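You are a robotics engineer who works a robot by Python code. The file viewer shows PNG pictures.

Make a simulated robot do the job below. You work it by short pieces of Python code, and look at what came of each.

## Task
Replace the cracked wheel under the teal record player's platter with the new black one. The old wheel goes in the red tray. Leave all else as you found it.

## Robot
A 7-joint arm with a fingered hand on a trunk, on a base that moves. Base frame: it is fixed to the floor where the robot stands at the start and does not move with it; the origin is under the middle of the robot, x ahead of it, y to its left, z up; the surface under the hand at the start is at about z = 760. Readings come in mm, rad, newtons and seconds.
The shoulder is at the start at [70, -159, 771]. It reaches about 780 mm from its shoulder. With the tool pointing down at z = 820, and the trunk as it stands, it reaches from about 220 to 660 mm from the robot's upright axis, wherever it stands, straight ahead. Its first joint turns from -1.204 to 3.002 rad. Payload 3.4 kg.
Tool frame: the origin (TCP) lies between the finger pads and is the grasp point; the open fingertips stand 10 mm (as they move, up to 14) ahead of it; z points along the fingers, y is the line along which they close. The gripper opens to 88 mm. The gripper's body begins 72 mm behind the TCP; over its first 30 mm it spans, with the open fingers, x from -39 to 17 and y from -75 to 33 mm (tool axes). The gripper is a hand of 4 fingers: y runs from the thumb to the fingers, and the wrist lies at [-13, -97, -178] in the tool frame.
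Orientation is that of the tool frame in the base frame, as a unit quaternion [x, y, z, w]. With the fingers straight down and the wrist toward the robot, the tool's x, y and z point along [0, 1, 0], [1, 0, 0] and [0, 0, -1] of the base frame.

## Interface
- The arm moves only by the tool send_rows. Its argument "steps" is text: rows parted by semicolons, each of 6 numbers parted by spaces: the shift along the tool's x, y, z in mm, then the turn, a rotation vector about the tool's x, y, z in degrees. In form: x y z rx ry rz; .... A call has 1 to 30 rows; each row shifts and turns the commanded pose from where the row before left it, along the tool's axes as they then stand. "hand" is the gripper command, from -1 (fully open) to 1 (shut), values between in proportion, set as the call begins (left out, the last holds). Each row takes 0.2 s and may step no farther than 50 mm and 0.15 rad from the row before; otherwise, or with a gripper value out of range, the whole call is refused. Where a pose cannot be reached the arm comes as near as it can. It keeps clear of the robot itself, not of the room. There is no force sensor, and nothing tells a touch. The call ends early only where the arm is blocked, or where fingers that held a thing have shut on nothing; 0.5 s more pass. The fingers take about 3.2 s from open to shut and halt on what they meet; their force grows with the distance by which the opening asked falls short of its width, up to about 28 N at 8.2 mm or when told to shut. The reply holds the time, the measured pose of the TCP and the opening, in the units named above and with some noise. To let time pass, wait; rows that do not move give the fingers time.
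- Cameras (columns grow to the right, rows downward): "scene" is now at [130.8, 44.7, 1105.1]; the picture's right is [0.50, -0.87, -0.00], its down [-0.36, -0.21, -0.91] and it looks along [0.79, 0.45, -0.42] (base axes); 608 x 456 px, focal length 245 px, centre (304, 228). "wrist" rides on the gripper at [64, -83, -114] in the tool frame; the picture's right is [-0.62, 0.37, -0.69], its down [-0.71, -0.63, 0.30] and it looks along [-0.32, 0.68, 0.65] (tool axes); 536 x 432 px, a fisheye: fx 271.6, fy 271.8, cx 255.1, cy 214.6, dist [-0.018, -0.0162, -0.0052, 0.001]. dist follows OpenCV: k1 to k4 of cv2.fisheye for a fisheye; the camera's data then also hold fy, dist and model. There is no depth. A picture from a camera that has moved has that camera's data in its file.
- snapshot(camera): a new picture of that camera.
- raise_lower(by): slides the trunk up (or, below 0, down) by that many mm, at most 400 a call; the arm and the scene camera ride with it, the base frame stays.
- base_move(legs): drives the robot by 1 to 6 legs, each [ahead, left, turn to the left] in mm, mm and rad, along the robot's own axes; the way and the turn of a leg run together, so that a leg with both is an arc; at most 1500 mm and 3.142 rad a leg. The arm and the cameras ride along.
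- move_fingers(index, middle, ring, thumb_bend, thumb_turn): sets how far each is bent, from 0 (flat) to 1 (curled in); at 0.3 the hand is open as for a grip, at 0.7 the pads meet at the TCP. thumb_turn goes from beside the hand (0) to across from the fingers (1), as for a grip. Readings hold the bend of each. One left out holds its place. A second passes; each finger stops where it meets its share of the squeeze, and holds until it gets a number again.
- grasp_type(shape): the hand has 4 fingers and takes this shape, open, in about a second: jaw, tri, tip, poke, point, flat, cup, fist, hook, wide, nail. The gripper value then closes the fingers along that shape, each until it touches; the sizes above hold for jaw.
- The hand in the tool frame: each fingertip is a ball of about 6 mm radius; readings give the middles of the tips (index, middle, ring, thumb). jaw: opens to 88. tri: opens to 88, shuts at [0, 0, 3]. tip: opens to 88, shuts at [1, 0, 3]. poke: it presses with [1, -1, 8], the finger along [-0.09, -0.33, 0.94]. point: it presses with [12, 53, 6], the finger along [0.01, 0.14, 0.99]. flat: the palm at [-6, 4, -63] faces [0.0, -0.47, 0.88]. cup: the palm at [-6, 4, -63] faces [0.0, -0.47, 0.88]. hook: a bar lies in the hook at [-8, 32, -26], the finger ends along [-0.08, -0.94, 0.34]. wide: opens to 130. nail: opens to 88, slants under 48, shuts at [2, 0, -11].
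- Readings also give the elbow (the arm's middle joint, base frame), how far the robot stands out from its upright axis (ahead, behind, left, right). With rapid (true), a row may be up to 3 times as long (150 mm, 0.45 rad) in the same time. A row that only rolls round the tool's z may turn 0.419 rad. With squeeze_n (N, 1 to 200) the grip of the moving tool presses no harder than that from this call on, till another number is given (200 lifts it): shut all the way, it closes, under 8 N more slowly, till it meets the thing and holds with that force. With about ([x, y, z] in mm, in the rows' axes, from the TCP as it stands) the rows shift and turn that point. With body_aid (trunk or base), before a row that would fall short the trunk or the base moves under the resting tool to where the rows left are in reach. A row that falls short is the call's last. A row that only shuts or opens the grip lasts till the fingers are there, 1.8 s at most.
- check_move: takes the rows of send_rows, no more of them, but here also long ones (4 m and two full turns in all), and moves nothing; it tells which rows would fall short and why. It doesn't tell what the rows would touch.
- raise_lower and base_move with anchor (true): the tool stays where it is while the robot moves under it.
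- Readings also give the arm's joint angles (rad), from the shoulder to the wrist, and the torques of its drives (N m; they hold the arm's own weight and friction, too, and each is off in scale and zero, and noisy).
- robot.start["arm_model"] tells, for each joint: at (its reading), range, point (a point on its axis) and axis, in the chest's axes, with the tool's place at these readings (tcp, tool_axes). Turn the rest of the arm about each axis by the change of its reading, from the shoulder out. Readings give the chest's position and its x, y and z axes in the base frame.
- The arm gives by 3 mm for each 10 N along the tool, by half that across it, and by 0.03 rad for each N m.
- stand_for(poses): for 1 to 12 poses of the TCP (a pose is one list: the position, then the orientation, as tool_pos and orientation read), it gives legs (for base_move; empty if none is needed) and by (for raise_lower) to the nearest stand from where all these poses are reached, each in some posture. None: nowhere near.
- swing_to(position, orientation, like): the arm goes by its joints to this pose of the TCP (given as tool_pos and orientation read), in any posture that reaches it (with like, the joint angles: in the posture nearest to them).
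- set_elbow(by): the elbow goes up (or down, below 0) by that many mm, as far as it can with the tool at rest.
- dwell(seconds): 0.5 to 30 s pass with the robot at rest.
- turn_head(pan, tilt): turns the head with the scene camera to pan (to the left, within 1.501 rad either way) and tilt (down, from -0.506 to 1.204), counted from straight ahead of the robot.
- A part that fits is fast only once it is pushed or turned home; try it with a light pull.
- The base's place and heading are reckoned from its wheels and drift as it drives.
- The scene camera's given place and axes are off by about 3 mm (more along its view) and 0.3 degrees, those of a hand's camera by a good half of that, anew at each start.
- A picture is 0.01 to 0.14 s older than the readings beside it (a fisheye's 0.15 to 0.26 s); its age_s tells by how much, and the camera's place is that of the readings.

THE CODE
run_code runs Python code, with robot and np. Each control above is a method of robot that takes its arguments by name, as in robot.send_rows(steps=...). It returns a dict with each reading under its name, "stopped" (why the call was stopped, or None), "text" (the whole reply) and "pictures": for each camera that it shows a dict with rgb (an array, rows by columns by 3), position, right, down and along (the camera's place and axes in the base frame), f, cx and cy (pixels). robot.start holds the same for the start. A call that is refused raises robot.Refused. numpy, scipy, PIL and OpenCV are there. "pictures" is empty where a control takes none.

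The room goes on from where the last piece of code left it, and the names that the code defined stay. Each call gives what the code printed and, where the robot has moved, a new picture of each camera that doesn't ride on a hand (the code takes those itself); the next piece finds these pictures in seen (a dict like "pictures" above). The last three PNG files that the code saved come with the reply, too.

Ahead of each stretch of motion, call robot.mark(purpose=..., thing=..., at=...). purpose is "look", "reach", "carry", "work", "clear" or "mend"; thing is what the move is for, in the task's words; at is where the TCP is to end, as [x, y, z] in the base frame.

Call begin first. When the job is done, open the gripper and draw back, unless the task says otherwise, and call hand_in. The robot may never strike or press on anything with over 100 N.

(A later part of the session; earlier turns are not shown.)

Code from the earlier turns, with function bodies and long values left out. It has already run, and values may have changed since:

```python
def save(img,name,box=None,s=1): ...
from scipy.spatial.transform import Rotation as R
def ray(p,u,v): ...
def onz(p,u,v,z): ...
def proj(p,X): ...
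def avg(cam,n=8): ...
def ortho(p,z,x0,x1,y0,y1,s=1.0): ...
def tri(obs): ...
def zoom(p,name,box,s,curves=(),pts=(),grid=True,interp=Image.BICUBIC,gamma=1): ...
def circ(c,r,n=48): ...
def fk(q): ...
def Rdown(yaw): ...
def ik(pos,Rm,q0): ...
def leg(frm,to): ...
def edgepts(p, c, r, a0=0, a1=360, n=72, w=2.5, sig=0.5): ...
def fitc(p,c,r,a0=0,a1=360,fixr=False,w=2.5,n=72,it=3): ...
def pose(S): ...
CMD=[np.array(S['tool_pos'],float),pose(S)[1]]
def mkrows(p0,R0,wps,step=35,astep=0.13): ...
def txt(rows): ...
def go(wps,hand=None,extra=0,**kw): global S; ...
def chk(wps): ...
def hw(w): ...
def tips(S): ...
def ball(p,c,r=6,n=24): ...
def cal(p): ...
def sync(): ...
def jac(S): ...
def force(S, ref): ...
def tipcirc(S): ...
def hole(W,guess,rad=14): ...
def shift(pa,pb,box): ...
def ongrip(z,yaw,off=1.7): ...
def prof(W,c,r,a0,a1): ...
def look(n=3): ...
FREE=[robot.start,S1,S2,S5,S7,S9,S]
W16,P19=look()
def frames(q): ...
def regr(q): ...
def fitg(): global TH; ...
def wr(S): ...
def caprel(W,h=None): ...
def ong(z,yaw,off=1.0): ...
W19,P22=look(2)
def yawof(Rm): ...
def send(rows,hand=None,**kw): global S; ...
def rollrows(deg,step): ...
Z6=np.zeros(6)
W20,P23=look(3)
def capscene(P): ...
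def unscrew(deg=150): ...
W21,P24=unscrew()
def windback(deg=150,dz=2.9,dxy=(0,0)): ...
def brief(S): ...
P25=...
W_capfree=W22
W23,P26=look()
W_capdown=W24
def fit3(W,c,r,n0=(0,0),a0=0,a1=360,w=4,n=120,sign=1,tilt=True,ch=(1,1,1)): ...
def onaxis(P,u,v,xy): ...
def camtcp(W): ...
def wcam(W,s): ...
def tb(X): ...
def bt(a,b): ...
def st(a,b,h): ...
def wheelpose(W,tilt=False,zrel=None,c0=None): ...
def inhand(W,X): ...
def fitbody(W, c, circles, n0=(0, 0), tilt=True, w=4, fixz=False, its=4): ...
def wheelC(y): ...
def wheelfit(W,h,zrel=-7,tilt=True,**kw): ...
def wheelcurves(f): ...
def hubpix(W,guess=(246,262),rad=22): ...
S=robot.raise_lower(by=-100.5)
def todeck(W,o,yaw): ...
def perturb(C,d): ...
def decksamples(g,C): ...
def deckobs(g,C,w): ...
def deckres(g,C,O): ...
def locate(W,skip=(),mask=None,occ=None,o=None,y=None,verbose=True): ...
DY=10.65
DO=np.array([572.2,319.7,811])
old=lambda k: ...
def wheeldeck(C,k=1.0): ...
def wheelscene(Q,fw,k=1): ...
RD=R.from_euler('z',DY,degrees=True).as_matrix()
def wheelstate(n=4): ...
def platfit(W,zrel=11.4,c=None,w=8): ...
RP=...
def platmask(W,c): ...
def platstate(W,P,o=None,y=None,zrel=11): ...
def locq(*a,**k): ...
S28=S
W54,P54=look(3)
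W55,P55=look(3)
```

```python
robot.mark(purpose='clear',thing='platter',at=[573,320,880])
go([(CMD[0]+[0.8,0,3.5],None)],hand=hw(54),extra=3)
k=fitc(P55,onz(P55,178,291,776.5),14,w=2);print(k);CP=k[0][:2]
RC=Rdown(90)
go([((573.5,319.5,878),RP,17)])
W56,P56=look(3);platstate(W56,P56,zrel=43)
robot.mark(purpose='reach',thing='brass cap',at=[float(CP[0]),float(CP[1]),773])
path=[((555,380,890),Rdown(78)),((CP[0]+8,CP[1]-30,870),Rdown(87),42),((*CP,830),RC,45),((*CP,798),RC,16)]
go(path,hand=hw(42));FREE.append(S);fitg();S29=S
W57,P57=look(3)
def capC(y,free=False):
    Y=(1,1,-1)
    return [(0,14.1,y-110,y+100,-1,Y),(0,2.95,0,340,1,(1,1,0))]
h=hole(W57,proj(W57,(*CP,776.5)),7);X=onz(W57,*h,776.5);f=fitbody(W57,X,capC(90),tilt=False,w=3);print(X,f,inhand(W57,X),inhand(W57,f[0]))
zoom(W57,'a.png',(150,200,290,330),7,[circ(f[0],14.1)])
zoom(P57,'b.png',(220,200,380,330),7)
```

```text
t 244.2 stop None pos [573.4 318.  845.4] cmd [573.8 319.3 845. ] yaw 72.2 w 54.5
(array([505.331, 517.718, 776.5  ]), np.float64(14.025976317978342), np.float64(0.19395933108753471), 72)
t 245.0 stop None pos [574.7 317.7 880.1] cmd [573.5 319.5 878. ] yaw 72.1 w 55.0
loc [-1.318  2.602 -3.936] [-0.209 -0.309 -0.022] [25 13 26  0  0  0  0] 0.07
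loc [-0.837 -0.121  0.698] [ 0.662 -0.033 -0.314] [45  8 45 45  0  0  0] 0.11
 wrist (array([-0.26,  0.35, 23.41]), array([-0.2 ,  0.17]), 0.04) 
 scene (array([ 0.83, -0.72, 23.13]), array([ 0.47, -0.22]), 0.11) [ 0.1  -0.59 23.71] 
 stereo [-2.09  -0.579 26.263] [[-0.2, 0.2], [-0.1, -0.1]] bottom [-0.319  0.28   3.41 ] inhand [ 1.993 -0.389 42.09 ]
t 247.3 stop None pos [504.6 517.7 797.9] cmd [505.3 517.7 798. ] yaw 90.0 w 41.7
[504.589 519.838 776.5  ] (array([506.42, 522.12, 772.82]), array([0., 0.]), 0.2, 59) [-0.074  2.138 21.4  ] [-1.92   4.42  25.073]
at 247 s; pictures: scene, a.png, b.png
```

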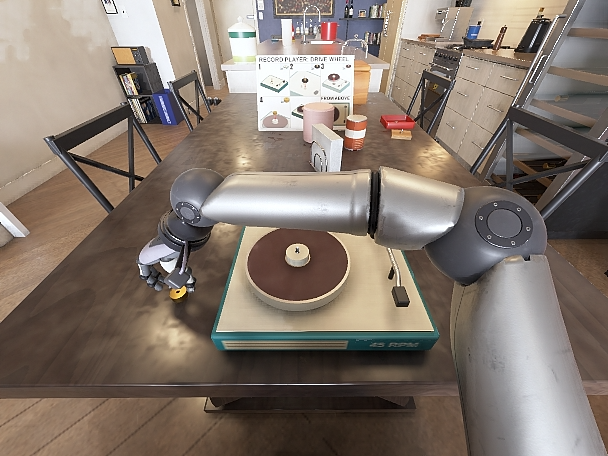

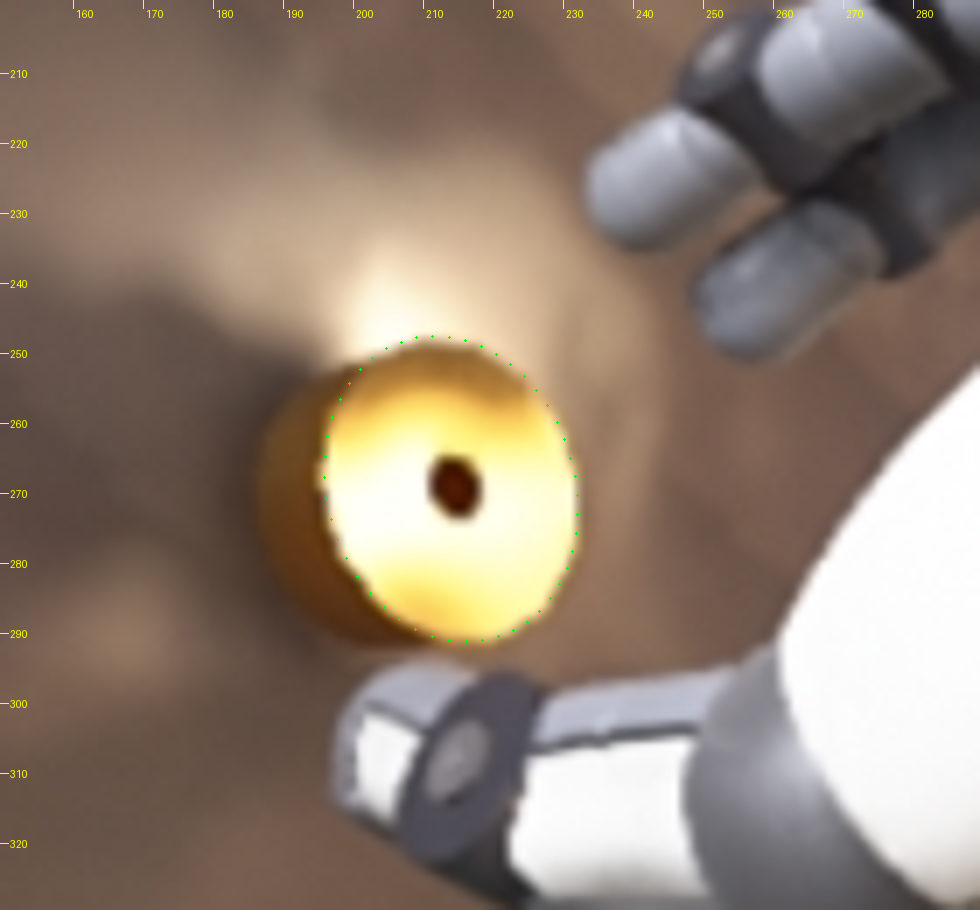

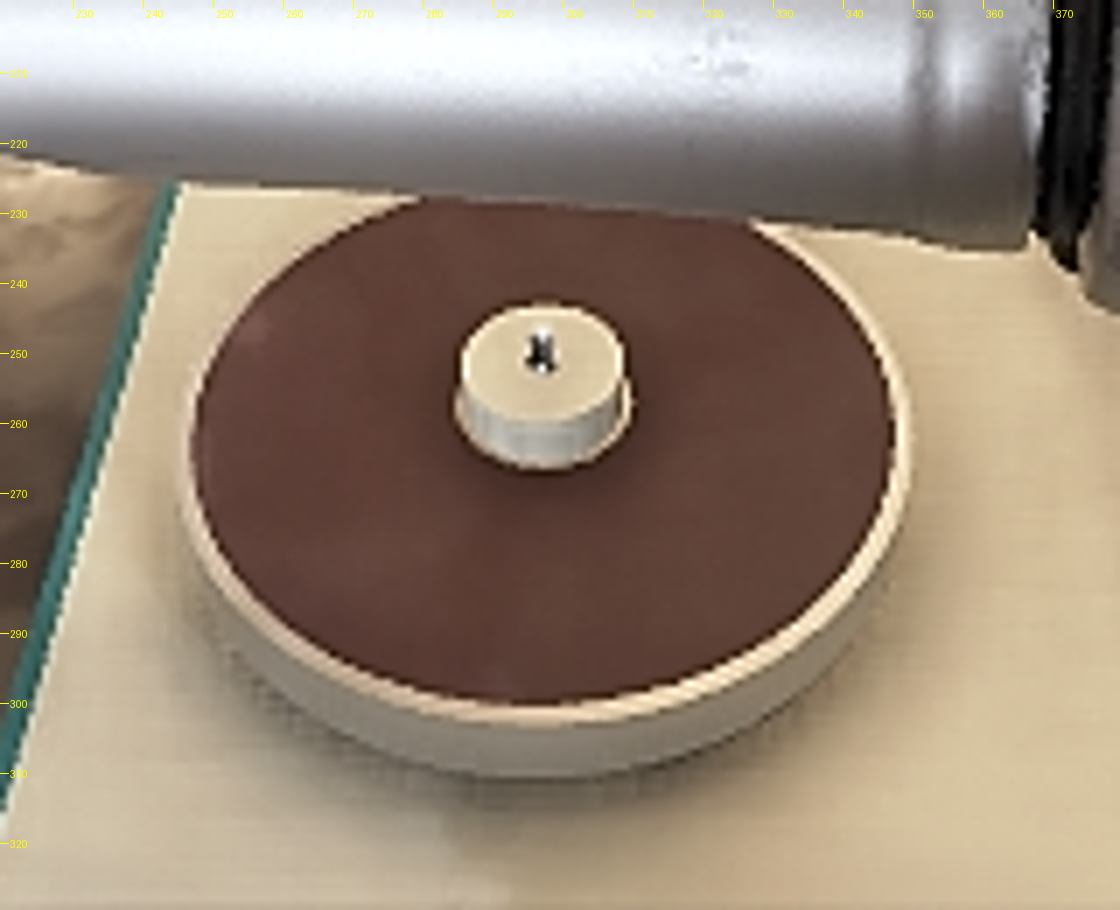

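```python
go([(CMD[0]+RC@[-0.9,3.0,25.5],None,8.5)])
W58,_=look(4);print(force(S,S29));S30=S
def capfit(W,zrel=-4.7,tilt=False,rc=13.95,full=False):
    p,Rm=pose(W['S']);y=yawof(Rm);h=hole(W,proj(W,p-[0,0,zrel]),6)
    cs=[(0,rc,y-95,y+40,0,(1,.6,-1.2)),(0,rc,y+60,y+140,0,(1,1,0)),(0,2.95,0,340,1,(1,1,0))]
    if full: cs.append((0,rc,y+140,y+265,0,(1,1,0)))
    if tilt: cs.append((-15.3,12,y+75,y+140,0,(0,0.3,1)))
    f=fitbody(W,onz(W,*h,p[2]-zrel),cs,tilt=tilt,w=2.5);print('cap',h,f,'in hand',inhand(W,f[0]));return f
for W in (W16,W20,W21,W_capfree,W23,W_capdown): capfit(W)
f=capfit(W58,-3,full=True);capfit(W58,-3)
zoom(W58,'a.png',(170,200,300,320),8,[circ(f[0],13.95)])
```

```text
t 248.6 stop None pos [505.8 519.4 771. ] cmd [506.2 520.7 772.5] yaw 90.0 w 41.7
[ 0.327 -0.684  0.782  0.018  0.018 -0.002]
cap [240.871 263.902] (array([608.23, 313.97, 863.06]), array([0., 0.]), 0.24, 75) in hand [-1.546  2.871 -1.67 ]
cap [242.556 261.551] (array([606.58, 312.16, 862.89]), array([0., 0.]), 0.2, 69) in hand [-0.897  2.771 -4.09 ]
cap [240.919 262.434] (array([604.98, 317.8 , 864.02]), array([0., 0.]), 0.16, 70) in hand [-0.225  1.636 -3.716]
cap [241.173 265.314] (array([604.32, 317.64, 869.37]), array([0., 0.]), 0.15, 74) in hand [-2.145  1.714 -1.97 ]
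cap [241.724 265.996] (array([550.88, 524.08, 782.8 ]), array([0., 0.]), 0.15, 73) in hand [-2.843  1.632 -2.009]
cap [241.015 265.377] (array([550.49, 521.7 , 775.62]), array([0., 0.]), 0.2, 76) in hand [-1.633  0.646 -3.323]
cap [240.986 263.406] (array([507.17, 521.84, 773.15]), array([0., 0.]), 0.15, 107) in hand [-1.361  2.44  -2.155]
cap [240.986 263.406] (array([507.44, 522.29, 772.65]), array([0., 0.]), 0.15, 74) in hand [-1.633  2.89  -1.657]
at 249 s; pictures: scene, a.png
```

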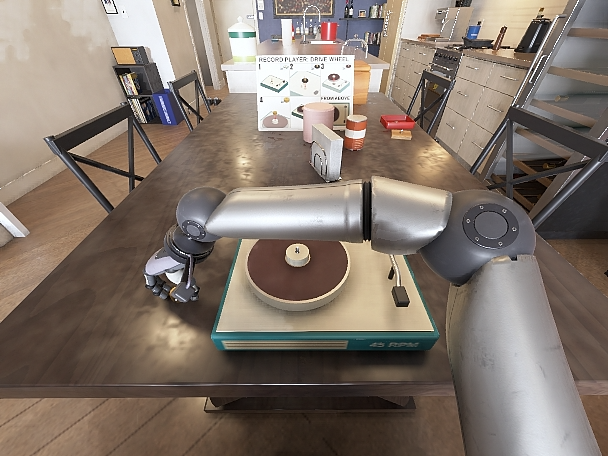

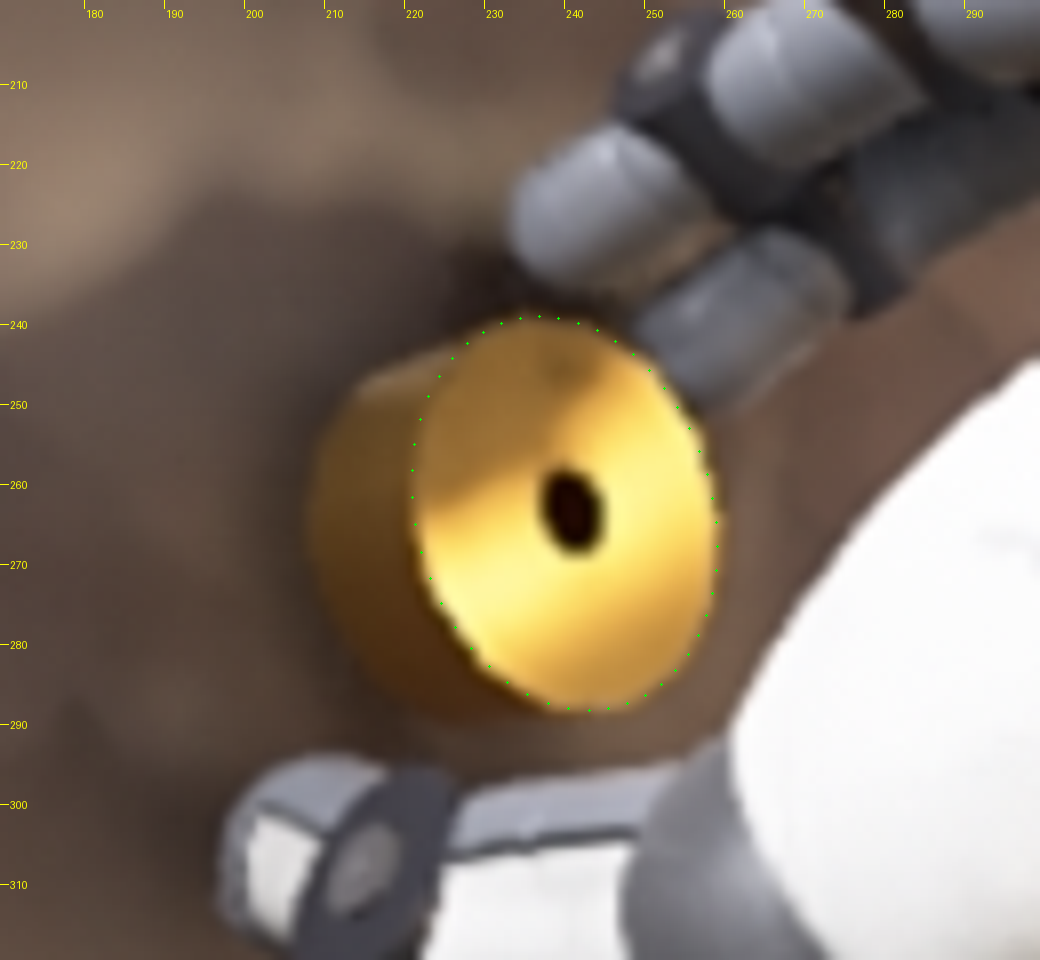

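```python
send([Z6],hand=1,squeeze_n=12)
robot.mark(purpose='carry',thing='brass cap, onto the spindle',at=[573,320,866])
c0=CMD[0].copy();RS=Rdown(150);AX=np.array([573.0,319.5])
path=[(c0+[0,0,10],None,5),(c0+[0,0,70],Rdown(97),30),((525,465,882),Rdown(115)),((562,350,895),Rdown(141),33),((*AX,890),RS,20),((*AX,877),RS,7)]
chk(path);go(path);S31=S;print(wr(S),S['fingertips'])
W59,P59=look(4)
def capstate(W,P,o=None,y=None):
    p,Rm=pose(W['S']);yw=yawof(Rm);oo=DO if o is None else np.array(o);yy=DY if y is None else y
    f=fit3(W,oo+[0,0,23.6],83.8,a0=yw-25,a1=yw+215,w=8,tilt=False)
    # wrist camera relative to the platter
    C=todeck(W,f[0]-[0,0,23.6],yy);fc=capfit(W,-4,rc=13.75);c=C['position']+C['Rz']@(fc[0]-W['position'])
    g=fit3(P,oo+[0,0,23.6],83.8,a0=100,a1=330,w=3,tilt=False);Q=todeck(P,g[0]-[0,0,23.6],yy)
    hs=hole(Q,proj(Q,c),2) if False else None
    k=fitbody(Q,c,[(0,13.9,-130,20,-1,(1,.6,-1.2))],tilt=False,fixz=True,w=1.5)
    X,e=tri([(C,*proj(C,c)),(Q,*proj(Q,k[0]))])
    print(' top rel platter: wrist',c.round(2),'scene',k[0],'stereo',X.round(2),e);return X,C,Q
for W,P in ((W19,P22),(W21,P24),(W_capfree,P25)): capstate(W,P,o=(605.3,315.7,811),y=7.8)
X,C,Q=capstate(W59,P59)
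zoom(W59,'a.png',(160,200,290,320),8)
zoom(W_capfree,'b.png',(160,200,290,320),8)
zoom(Q,'c.png',(260,205,335,280),14,[circ(X,13.9,24)],[(0,0,48)])
```

```text
t 250.4 stop None pos [505.8 519.5 770.8] cmd [506.2 520.7 772.5] yaw 90.0 w 15.8
15 every row is in reach
fingertips at the last pose, as now bent (base frame): [[560.0, 317.0, 873.0], [565.0, 332.0, 874.0], [589.0, 333.0, 928.0], [590.0, 309.0, 874.0]]
t 253.9 stop None pos [574.  317.3 874.6] cmd [573.  319.5 877. ] yaw 150.4 w 15.9
[-0.072 -0.172  0.118 -0.004  0.016  0.017] [[7.5, 10.8, 4.1], [-6.7, 14.3, 3.2], [-21.3, -4.2, -55.1], [-0.1, -18.4, 3.1]]
cap [239.864 262.45 ] (array([606.72, 316.04, 865.43]), array([0., 0.]), 0.15, 70) in hand [ 1.387 -0.437 -5.736]
 top rel platter: wrist [ 0.01 -0.54 54.94] scene [-0.69  0.33 54.94] stereo [ 0.01  0.34 54.17] [[0.2, 0.1], [0.1, 0.1]]
cap [240.919 262.434] (array([605.4 , 316.42, 865.56]), array([0., 0.]), 0.15, 69) in hand [ 0.659  0.505 -5.263]
 top rel platter: wrist [-0.14  0.09 54.85] scene [-0.44  0.5  54.85] stereo [-0.17  0.47 54.53] [[0.1, 0.0], [0.0, 0.0]]
cap [241.173 265.314] (array([604.73, 316.29, 870.9 ]), array([0., 0.]), 0.15, 73) in hand [-1.272  0.606 -3.5  ]
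 top rel platter: wrist [ 0.48  0.62 60.09] scene [ 1.13  0.94 60.09] stereo [ 0.6   0.74 60.3 ] [[0.5, 0.1], [0.1, 0.1]]
cap [241.931 269.36 ] (array([576.6 , 318.88, 878.82]), array([0., 0.]), 0.15, 75) in hand [-2.653 -1.488 -4.22 ]
 top rel platter: wrist [ 4.13  0.03 70.35] scene [ 2.    0.41 70.35] stereo [ 3.79  0.71 69.12] [[-0.6, -0.2], [-0.1, -0.2]]
at 254 s; pictures: scene, a.png, b.png, c.png
```

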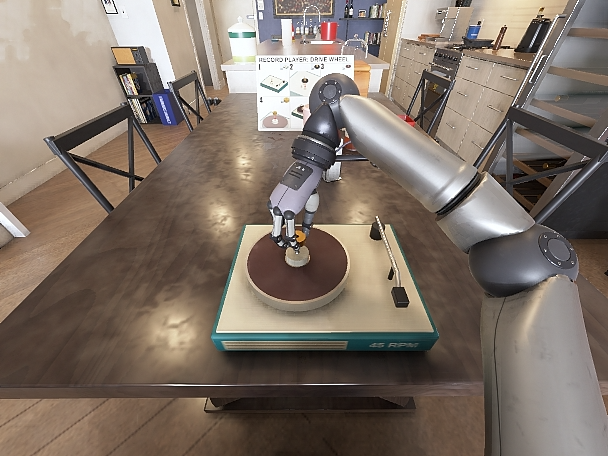

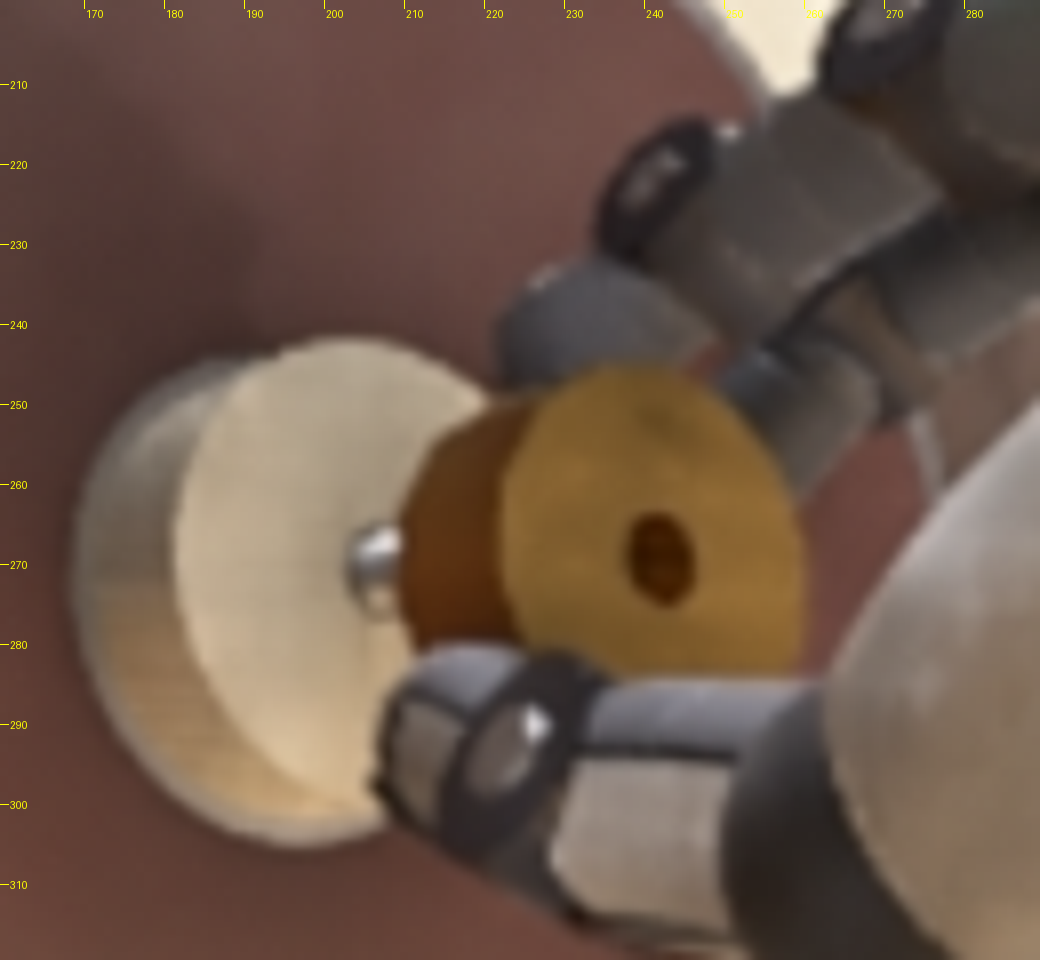

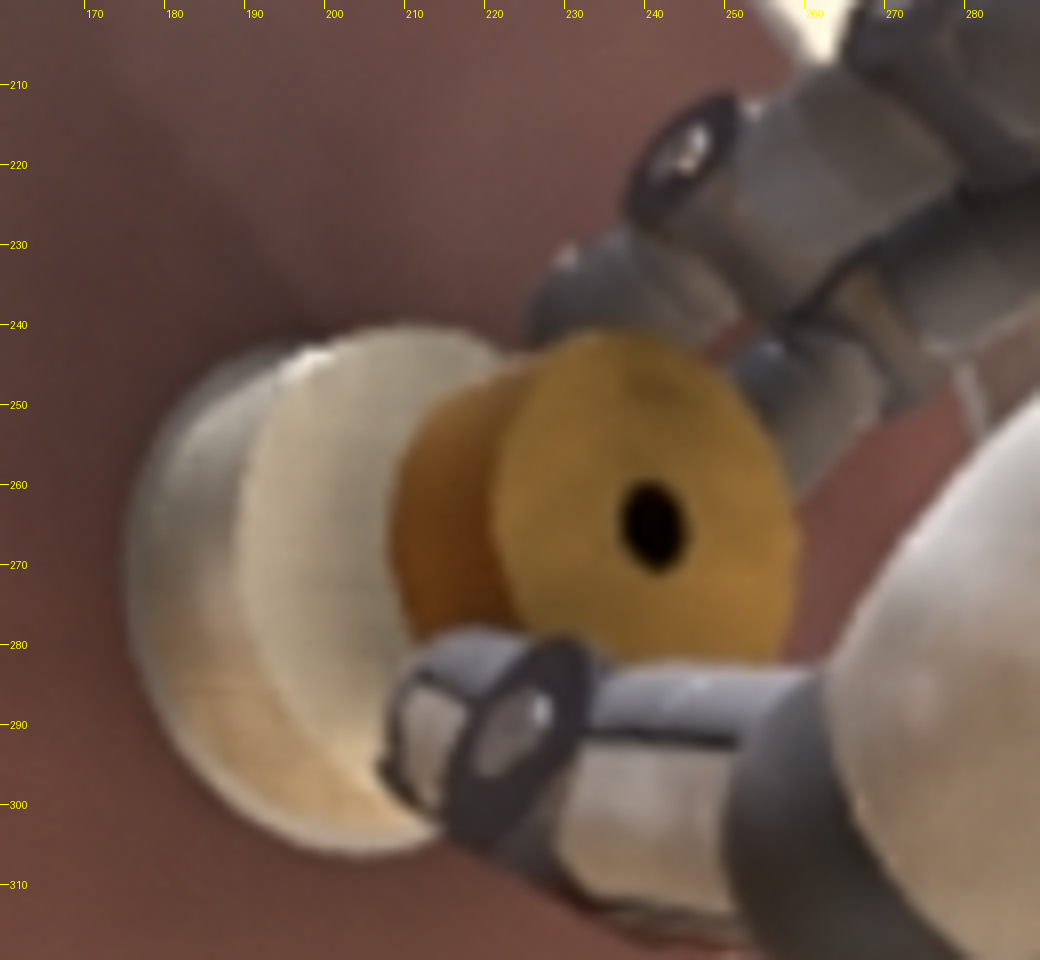

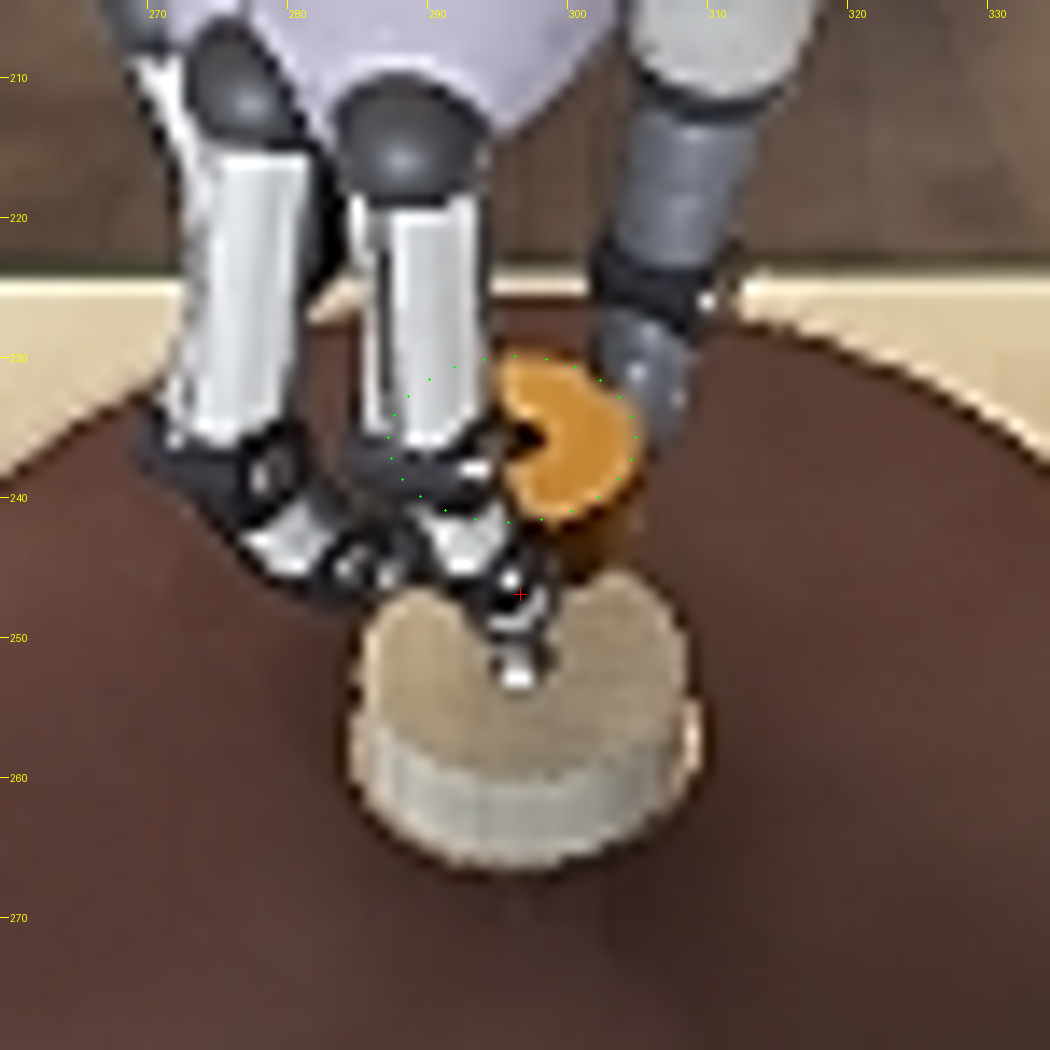

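```python
W,P=look(4)
print(capstate(W,P))
print(CMD, pose(S))
zoom(W,'w.png',(130,170,330,350),5)
```

```text
cap [241.928 269.351] (array([576.61, 318.89, 878.8 ]), array([0., 0.]), 0.15, 75) in hand [-2.667 -1.492 -4.2  ]
 top rel platter: wrist [ 4.15  0.03 70.35] scene [ 2.04  0.4  70.35] stereo [ 3.81  0.7  69.14] [[-0.6, -0.2], [-0.1, -0.2]]
(array([ 3.812,  0.7  , 69.138]), {'position': array([ 22.011, -98.802, 179.272]), 'right': array([0.12 , 0.713, 0.691]), 'down': array([ 0.943,  0.137, -0.304]), 'along': array([-0.311,  0.688, -0.656]), 'f': 271.6, 'cx': 255.1, 'cy': 214.6, 'fy': 271.8, 'dist': array([-0.018, -0.016, -0.005,  0.001]), 'model': 'fisheye', 'age_s': 0.194, 'rgb': array([[[0, 1, 0],
        [0, 0, 0],
        [0, 0, 0],
        ...,
        [0, 0, 0],
        [0, 0, 0],
        [0, 0, 1]],

       [[0, 0, 0],
        [0, 0, 0],
        [0, 0, 0],
        ...,
        [1, 0, 0],
        [0, 0, 0],
        [0, 0, 0]],

       [[0, 0, 0],
        [0, 0, 0],
        [0, 0, 0],
        ...,
        [0, 0, 0],
        [0, 0, 1],
        [0, 0, 0]],

       ...,

       [[0, 0, 0],
        [0, 0, 0],
        [0, 0, 0],
        ...,
        [0, 0, 0],
        [0, 0, 0],
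        [0, 0, 1]],

       [[0, 0, 0],
        [0, 0, 0],
        [0, 1, 0],
        ...,
        [1, 0, 1],
        [0, 0, 0],
        [0, 0, 1]],

       [[0, 0, 0],
        [0, 0, 0],
        [0, 1, 1],
        ...,
        [0, 0, 0],
        [0, 0, 0],
        [0, 0, 0]]], shape=(432, 536, 3), dtype=uint8), 'rawcam': {'position': array([617. , 219.8, 990.2]), 'right': array([-0.015,  0.721,  0.693]), 'down': array([ 0.901,  0.311, -0.304]), 'along': array([-0.434,  0.62 , -0.654])}, 'S': {'stopped': None, 'text': "time_s: 253.9\ntool_pos: [574.0, 317.3, 874.6]\norientation: [-0.503, 0.864, -0.001, 0.0]\nwidth: 15.9\nshape: tri\nbend: [0.64, 0.63, 1.0, 0.6, 1.0]\nfingertips: [[7.5, 10.8, 4.1], [-6.7, 14.3, 3.2], [-21.3, -4.2, -55.1], [-0.1, -18.4, 3.1]]\njoint angles: [1.948, 0.389, 1.737, 1.227, -0.653, -1.855, -1.281]\njoint torques: [11.33, 0.0, 6.23, -1.34, 0.28, 0.27, 0.25]\nelbow: [518.8, 55.2, 934.5]\njoints allow a turn about the tool's z of: [4.363, -0.349]\ntrunk travel left (down, up): [-453.0, 387.0]\nrobot x, y, heading: [163.6, 226.7, 0.191]\nstands out: [563.0, 255.0, 255.0, 310.0]\nchest position: [162.3, 228.9, 829.9]\nchest axes: [[0.9816, 0.1911, -0.0009], [-0.1911, 0.9816, 0.0009], [0.0011, -0.0007, 1.0]]\nhead pan, tilt: [0.0, 0.702]", 'time_s': 253.9, 'tool_pos': [574.0, 317.3, 874.6], 'orientation': [-0.503, 0.864, -0.001, 0.0], 'width': 15.9, 'shape': 'tri', 'bend': [0.64, 0.63, 1.0, 0.6, 1.0], 'fingertips': [[7.5, 10.8, 4.1], [-6.7, 14.3, 3.2], [-21.3, -4.2, -55.1], [-0.1, -18.4, 3.1]], 'joint angles': [1.948, 0.389, 1.737, 1.227, -0.653, -1.855, -1.281], 'joint torques': [11.33, 0.0, 6.23, -1.34, 0.28, 0.27, 0.25], 'elbow': [518.8, 55.2, 934.5], "joints allow a turn about the tool's z of": [4.363, -0.349], 'trunk travel left (down, up)': [-453.0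, 387.0], 'robot x, y, heading': [163.6, 226.7, 0.191], 'stands out': [563.0, 255.0, 255.0, 310.0], 'chest position': [162.3, 228.9, 829.9], 'chest axes': [[0.9816, 0.1911, -0.0009], [-0.1911, 0.9816, 0.0009], [0.0011, -0.0007, 1.0]], 'head pan, tilt': [0.0, 0.702], 'pictures': {}}, 'Rz': array([[ 0.983,  0.185,  0.   ],
       [-0.185,  0.983, -0.   ],
       [-0.   ,  0.   ,  1.   ]])}, {'position': array([-283.267,  -13.041,  329.221]), 'right': array([ 0.006, -1.   , -0.001]), 'down': array([-0.646, -0.003, -0.763]), 'along': array([ 0.763,  0.005, -0.646]), 'f': 245.2, 'cx': 303.5, 'cy': 227.5, 'age_s': 0.08, 'rgb': array([[[204, 189, 168],
        [204, 190, 170],
        [202, 187, 168],
        ...,
        [102, 105, 112],
        [101, 104, 111],
        [ 98, 101, 108]],

       [[203, 188, 169],
        [203, 189, 170],
        [202, 188, 170],
        ...,
        [103, 106, 113],
        [101, 104, 111],
        [101, 104, 110]],

       [[206, 193, 177],
        [208, 195, 179],
        [209, 196, 180],
        ...,
        [104, 106, 113],
        [102, 105, 111],
        [101, 104, 110]],

       ...,

       [[155, 128, 107],
        [154, 128, 106],
        [154, 128, 106],
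        ...,
        [148, 143, 143],
        [146, 141, 141],
        [144, 138, 138]],

       [[153, 128, 106],
        [152, 127, 106],
        [154, 128, 107],
        ...,
        [148, 143, 143],
        [146, 141, 142],
        [145, 140, 140]],

       [[152, 128, 107],
        [151, 126, 105],
        [151, 126, 105],
        ...,
        [148, 142, 143],
        [147, 142, 142],
        [146, 141, 142]]], shape=(456, 608, 3), dtype=uint8), 'raw': {'position': array([ 294.8,  254. , 1140.7]), 'right': array([ 0.191, -0.982, -0.001]), 'down': array([-0.634, -0.123, -0.763]), 'along': array([ 0.749,  0.146, -0.646]), 'f': 245.2, 'cx': 304.0, 'cy': 228.0, 'age_s': 0.08, 'rgb': array([[[204, 189, 168],
        [204, 190, 170],
        [202, 187, 168],
        ...,
        [102, 105, 112],
        [101, 104, 111],
        [ 98, 101, 108]],

       [[203, 188, 169],
        [203, 189, 170],
        [202, 188, 170],
        ...,
        [103, 106, 113],
        [101, 104, 111],
        [101, 104, 110]],

       [[206, 193, 177],
        [208, 195, 179],
        [209, 196, 180],
        ...,
        [104, 106, 113],
        [102, 105, 111],
        [101, 104, 110]],

       ...,

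       [[155, 128, 107],
        [154, 128, 106],
        [154, 128, 106],
        ...,
        [148, 143, 143],
        [146, 141, 141],
        [144, 138, 138]],

       [[153, 128, 106],
        [152, 127, 106],
        [154, 128, 107],
        ...,
        [148, 143, 143],
        [146, 141, 142],
        [145, 140, 140]],

       [[152, 128, 107],
        [151, 126, 105],
        [151, 126, 105],
        ...,
        [148, 142, 143],
        [147, 142, 142],
        [146, 141, 142]]], shape=(456, 608, 3), dtype=uint8)}, 'Rz': array([[ 0.983,  0.185,  0.   ],
       [-0.185,  0.983, -0.   ],
       [-0.   ,  0.   ,  1.   ]])})
[array([573. , 319.5, 877. ]), array([[-0.5  , -0.866,  0.   ],
       [-0.866,  0.5  , -0.   ],
       [ 0.   ,  0.   , -1.   ]])] (array([574. , 317.3, 874.6]), array([[-0.494, -0.87 ,  0.001],
       [-0.87 ,  0.494, -0.002],
       [ 0.001, -0.002, -1.   ]]))
at 254 s; pictures: w.png
```

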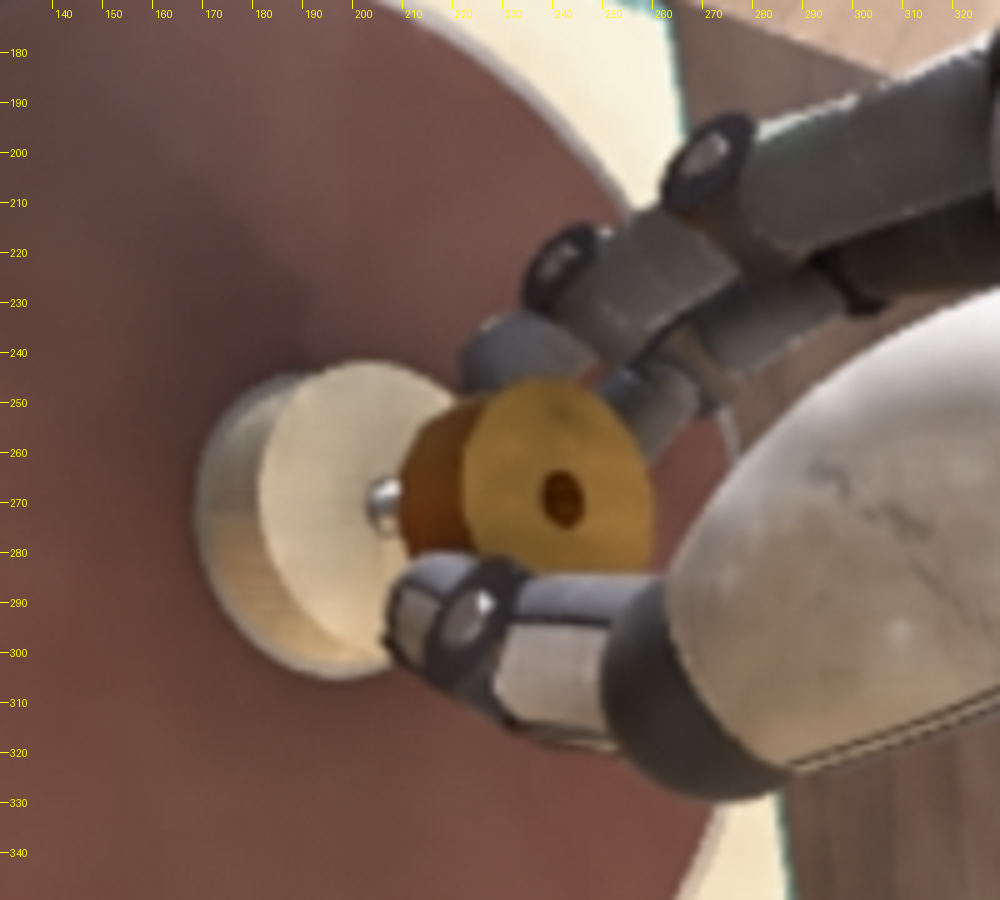

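```python
tg=CMD[0]+RD@np.array([-3.7,-0.2,-3.0])
robot.mark(purpose='carry',thing='brass cap, onto the spindle',at=[float(tg[0]),float(tg[1]),865.0])
go([(tg,None,3)])
W,P=look(5)
X,C,Q=capstate(W,P); print(wr(S))
zoom(W,'w.png',(160,200,290,320),7)
zoom(P,'s.png',(260,205,335,280),10)
```

```text
t 254.9 stop None pos [570.  319.6 873.1] cmd [569.4 318.6 874. ] yaw 150.4 w 16.0
cap [242.043 269.256] (array([573.01, 320.56, 878.03]), array([0., 0.]), 0.15, 75) in hand [-2.321 -2.144 -4.93 ]
 top rel platter: wrist [ 1.02 -0.21 67.15] scene [-0.26  0.96 67.15] stereo [ 0.87  0.95 66.01] [[0.2, 0.1], [0.0, 0.0]]
[ 0.07   0.279 -0.947  0.001  0.023  0.008]
at 255 s; pictures: scene, w.png, s.png
```

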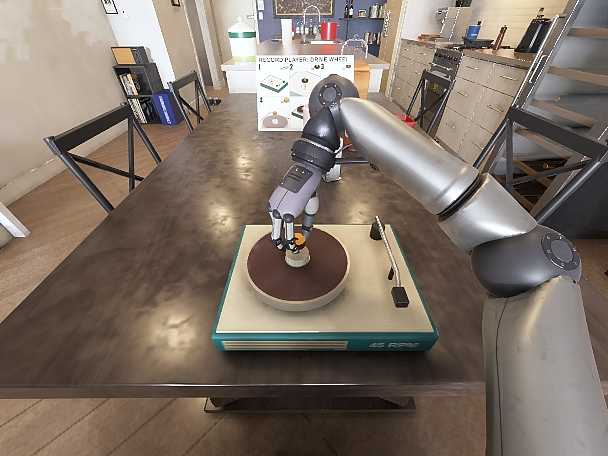

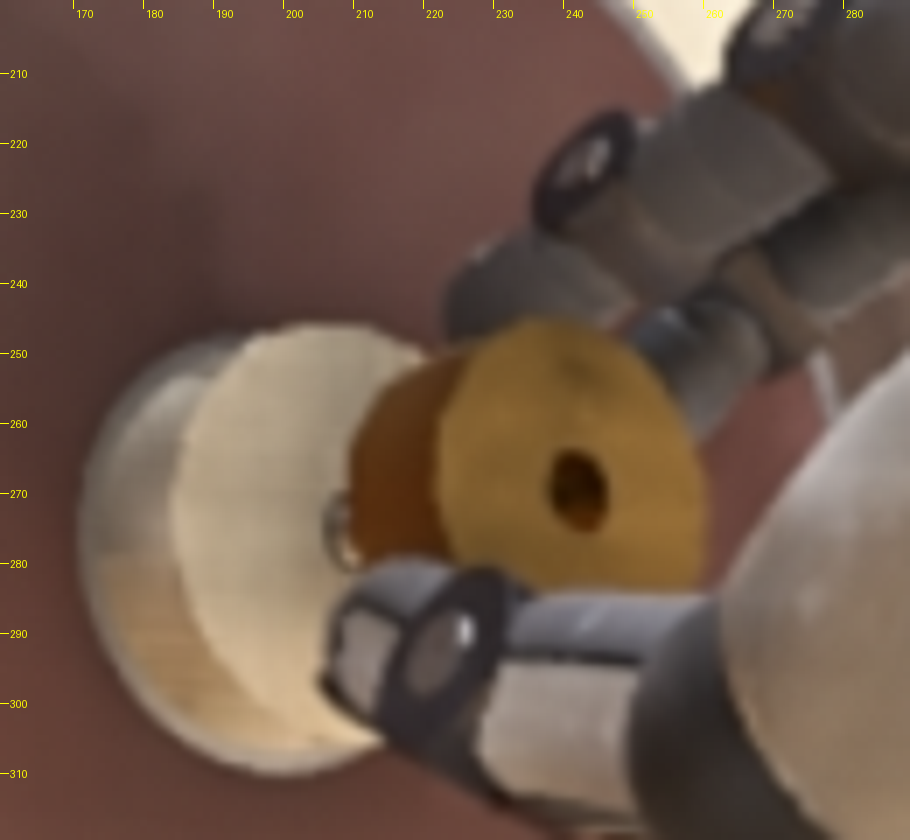

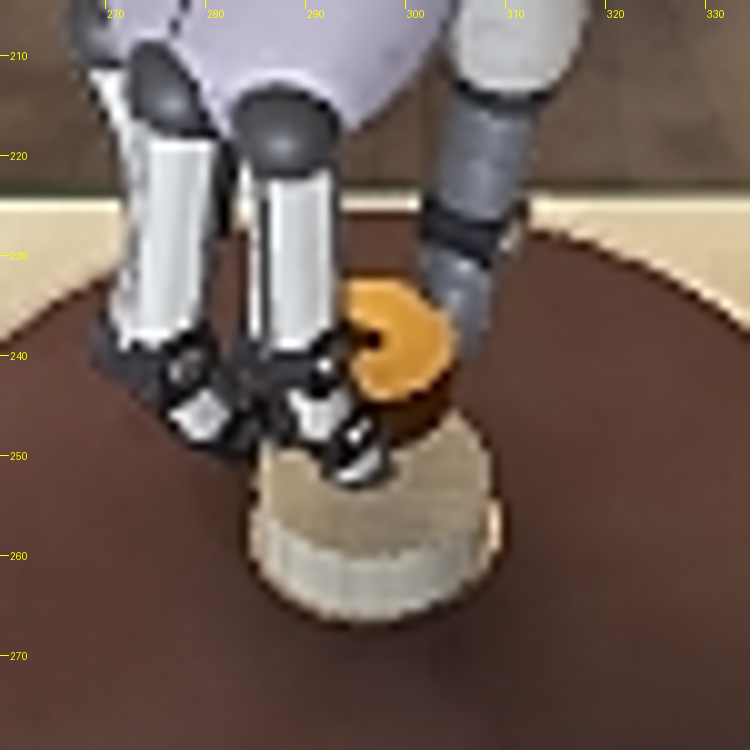

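```python
tg=CMD[0]+RD@np.array([-0.7,-0.3,-1.0])
go([(tg,None,2),(tg-[0,0,4.5],None,1.5)])
W,P=look(5)
X,C,Q=capstate(W,P); print(wr(S))
zoom(W,'w.png',(160,200,290,320),7)
zoom(P,'s.png',(260,205,335,280),10)
```

```text
t 256.2 stop None pos [571.7 317.5 866.9] cmd [568.8 318.2 868.5] yaw 150.4 w 16.0
cap [242.09  269.652] (array([574.56, 318.73, 871.51]), array([0., 0.]), 0.15, 74) in hand [-2.477 -1.888 -4.609]
 top rel platter: wrist [ 0.08 -0.71 61.82] scene [-1.04  0.15 61.82] stereo [-0.06  0.17 60.9 ] [[0.1, 0.0], [0.0, -0.0]]
[-0.505  0.012 -0.086 -0.011 -0.013 -0.03 ]
at 256 s; pictures: scene, w.png, s.png
```

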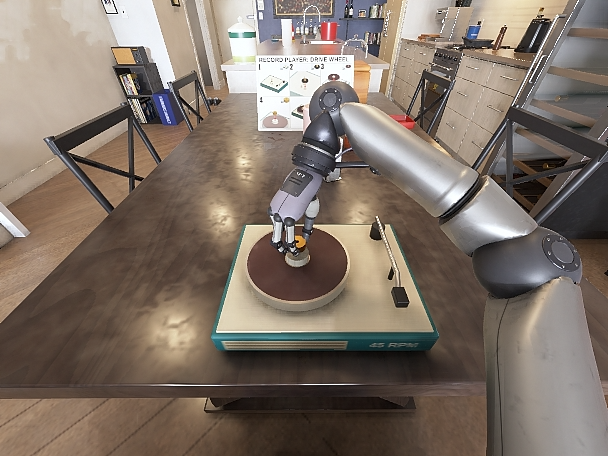

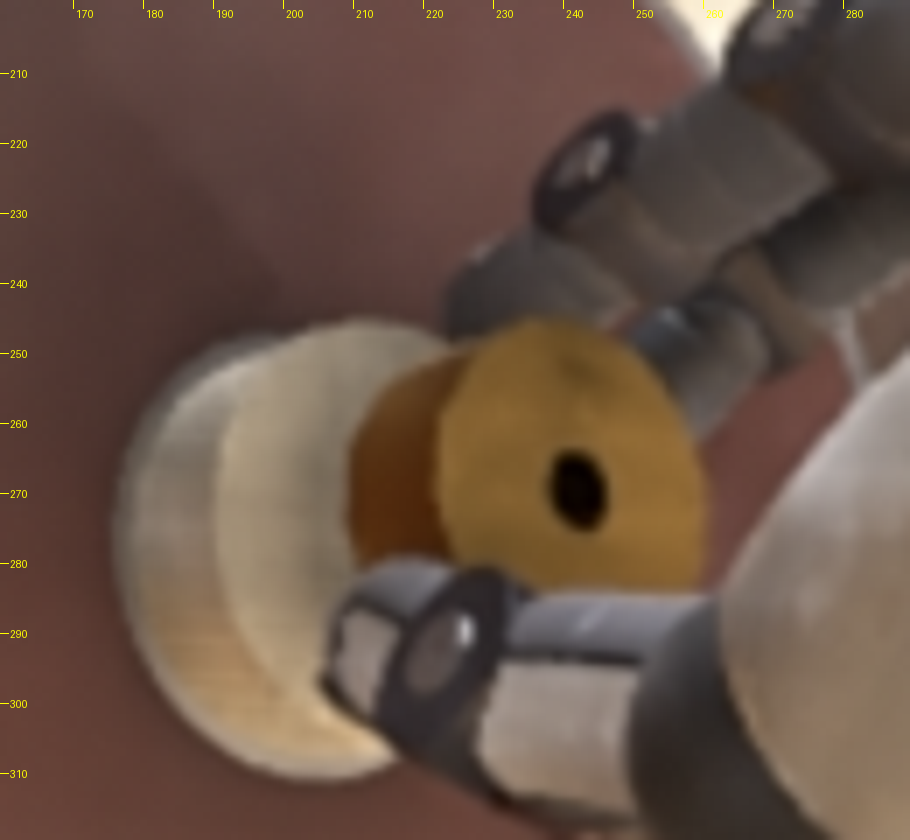

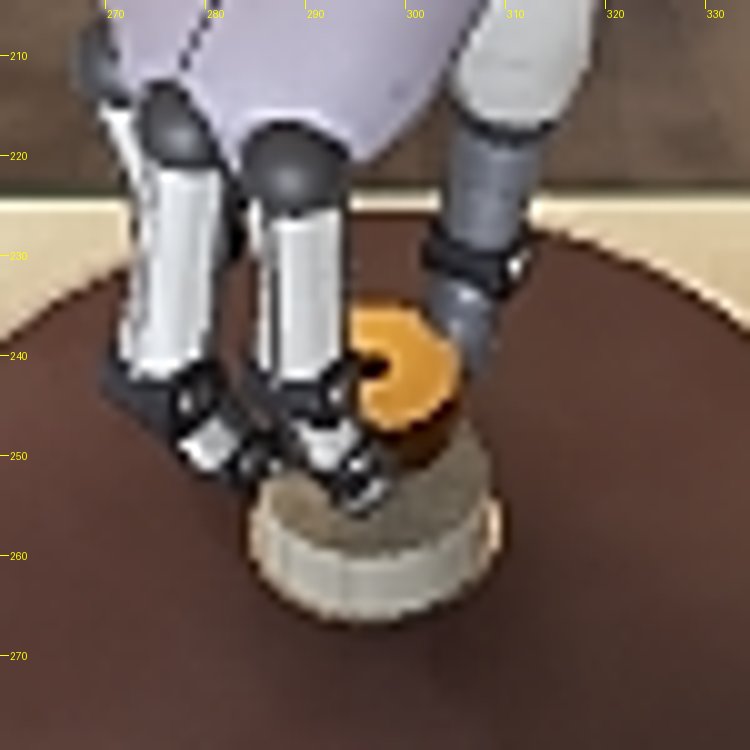

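```python
go([(CMD[0]-[0,0,4.0],None,1.4)])
W,P=look(5)
X,C,Q=capstate(W,P); print(wr(S), S['fingertips'])
zoom(W,'w.png',(160,200,290,320),7)
zoom(P,'s.png',(260,205,335,280),10)
```

```text
t 257.3 stop None pos [570.7 317.8 865.4] cmd [568.8 318.2 864.5] yaw 150.3 w 16.0
cap [242.666 270.016] (array([573.66, 319.46, 870.04]), array([0., 0.]), 0.14, 72) in hand [-2.91  -1.747 -4.64 ]
 top rel platter: wrist [ 0.37 -0.25 58.47] scene [-0.22  0.63 58.47] stereo [ 0.32  0.59 57.76] [[0.3, 0.1], [0.0, 0.1]]
[ 0.685 -0.155  1.312  0.002  0.006  0.012] [[7.3, 10.3, 4.0], [-7.5, 13.8, 2.9], [-21.6, -2.3, -54.2], [-0.3, -17.8, 1.6]]
at 257 s; pictures: scene, w.png, s.png
```

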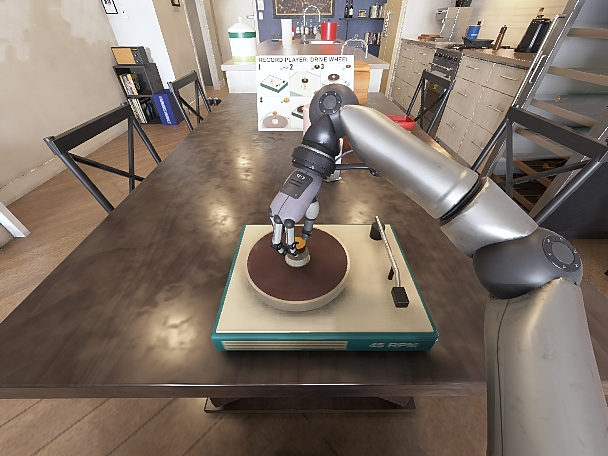

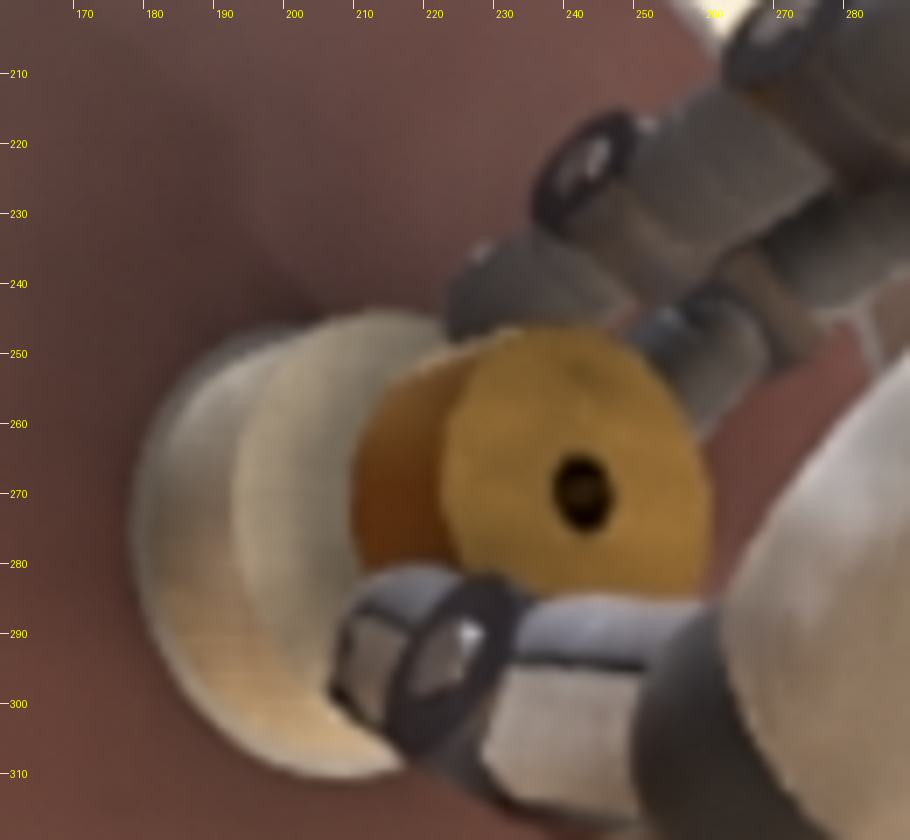

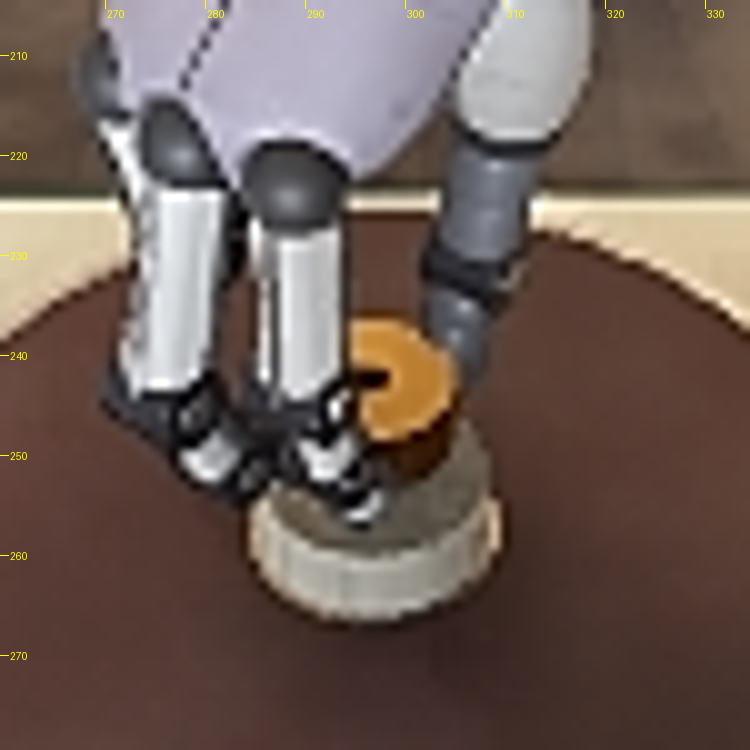

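```python
def turnrows(deg,step,c=(0,0),dz=0):
    n=int(np.ceil(abs(deg)/step)); a=-deg/n; c=np.array([c[0],c[1],0.])
    sh=c-R.from_rotvec([0,0,np.radians(a)]).as_matrix()@c
    return [np.array([sh[0],sh[1],dz/n,0,0,a])]*n
CH=np.array([-2.7,-1.7])
AXC=(CMD[0]+CMD[1]@np.r_[CH,0])[:2];print(AXC)
robot.mark(purpose='work',thing='brass cap, screw it on',at=[float(AXC[0]),float(AXC[1]),863.7])
send(turnrows(-150,15,CH,0.9))
TURN=150
CAPZ=869
W,P=look(5)
print(wr(S), S['fingertips'],S["joints allow a turn about the tool's z of"])
try:
    X,C,Q=capstate(W,P)
except Exception as e: print(e)
print(caprel(W),capscene(P))
zoom(W,'w.png',(160,200,290,320),7)
zoom(P,'s.png',(260,205,335,280),10)
```

```text
[571.59  319.684]
t 259.8 stop None pos [574.5 321.  864.5] cmd [573.3 322.4 863.6] yaw 0.5 w 16.0
[ 1.452  0.739  0.345 -0.031 -0.039  0.06 ] [[7.6, 11.3, 3.9], [-6.7, 14.1, 3.0], [-21.6, -2.3, -54.2], [0.4, -17.9, 3.1]] [1.745, -2.967]
cap [242.742 270.017] (array([573.04, 318.31, 869.35]), array([0., 0.]), 0.15, 74) in hand [-2.678 -1.442 -4.862]
 top rel platter: wrist [ 0.31  0.49 58.33] scene [-0.31  0.6  58.33] stereo [ 0.2   0.53 58.12] [[-0.4, 0.2], [0.1, -0.1]]
(34.29, array([572.9, 317.8]), 83.8, array([242.7, 270. ])) 34.5
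at 260 s; pictures: scene, w.png, s.png
```

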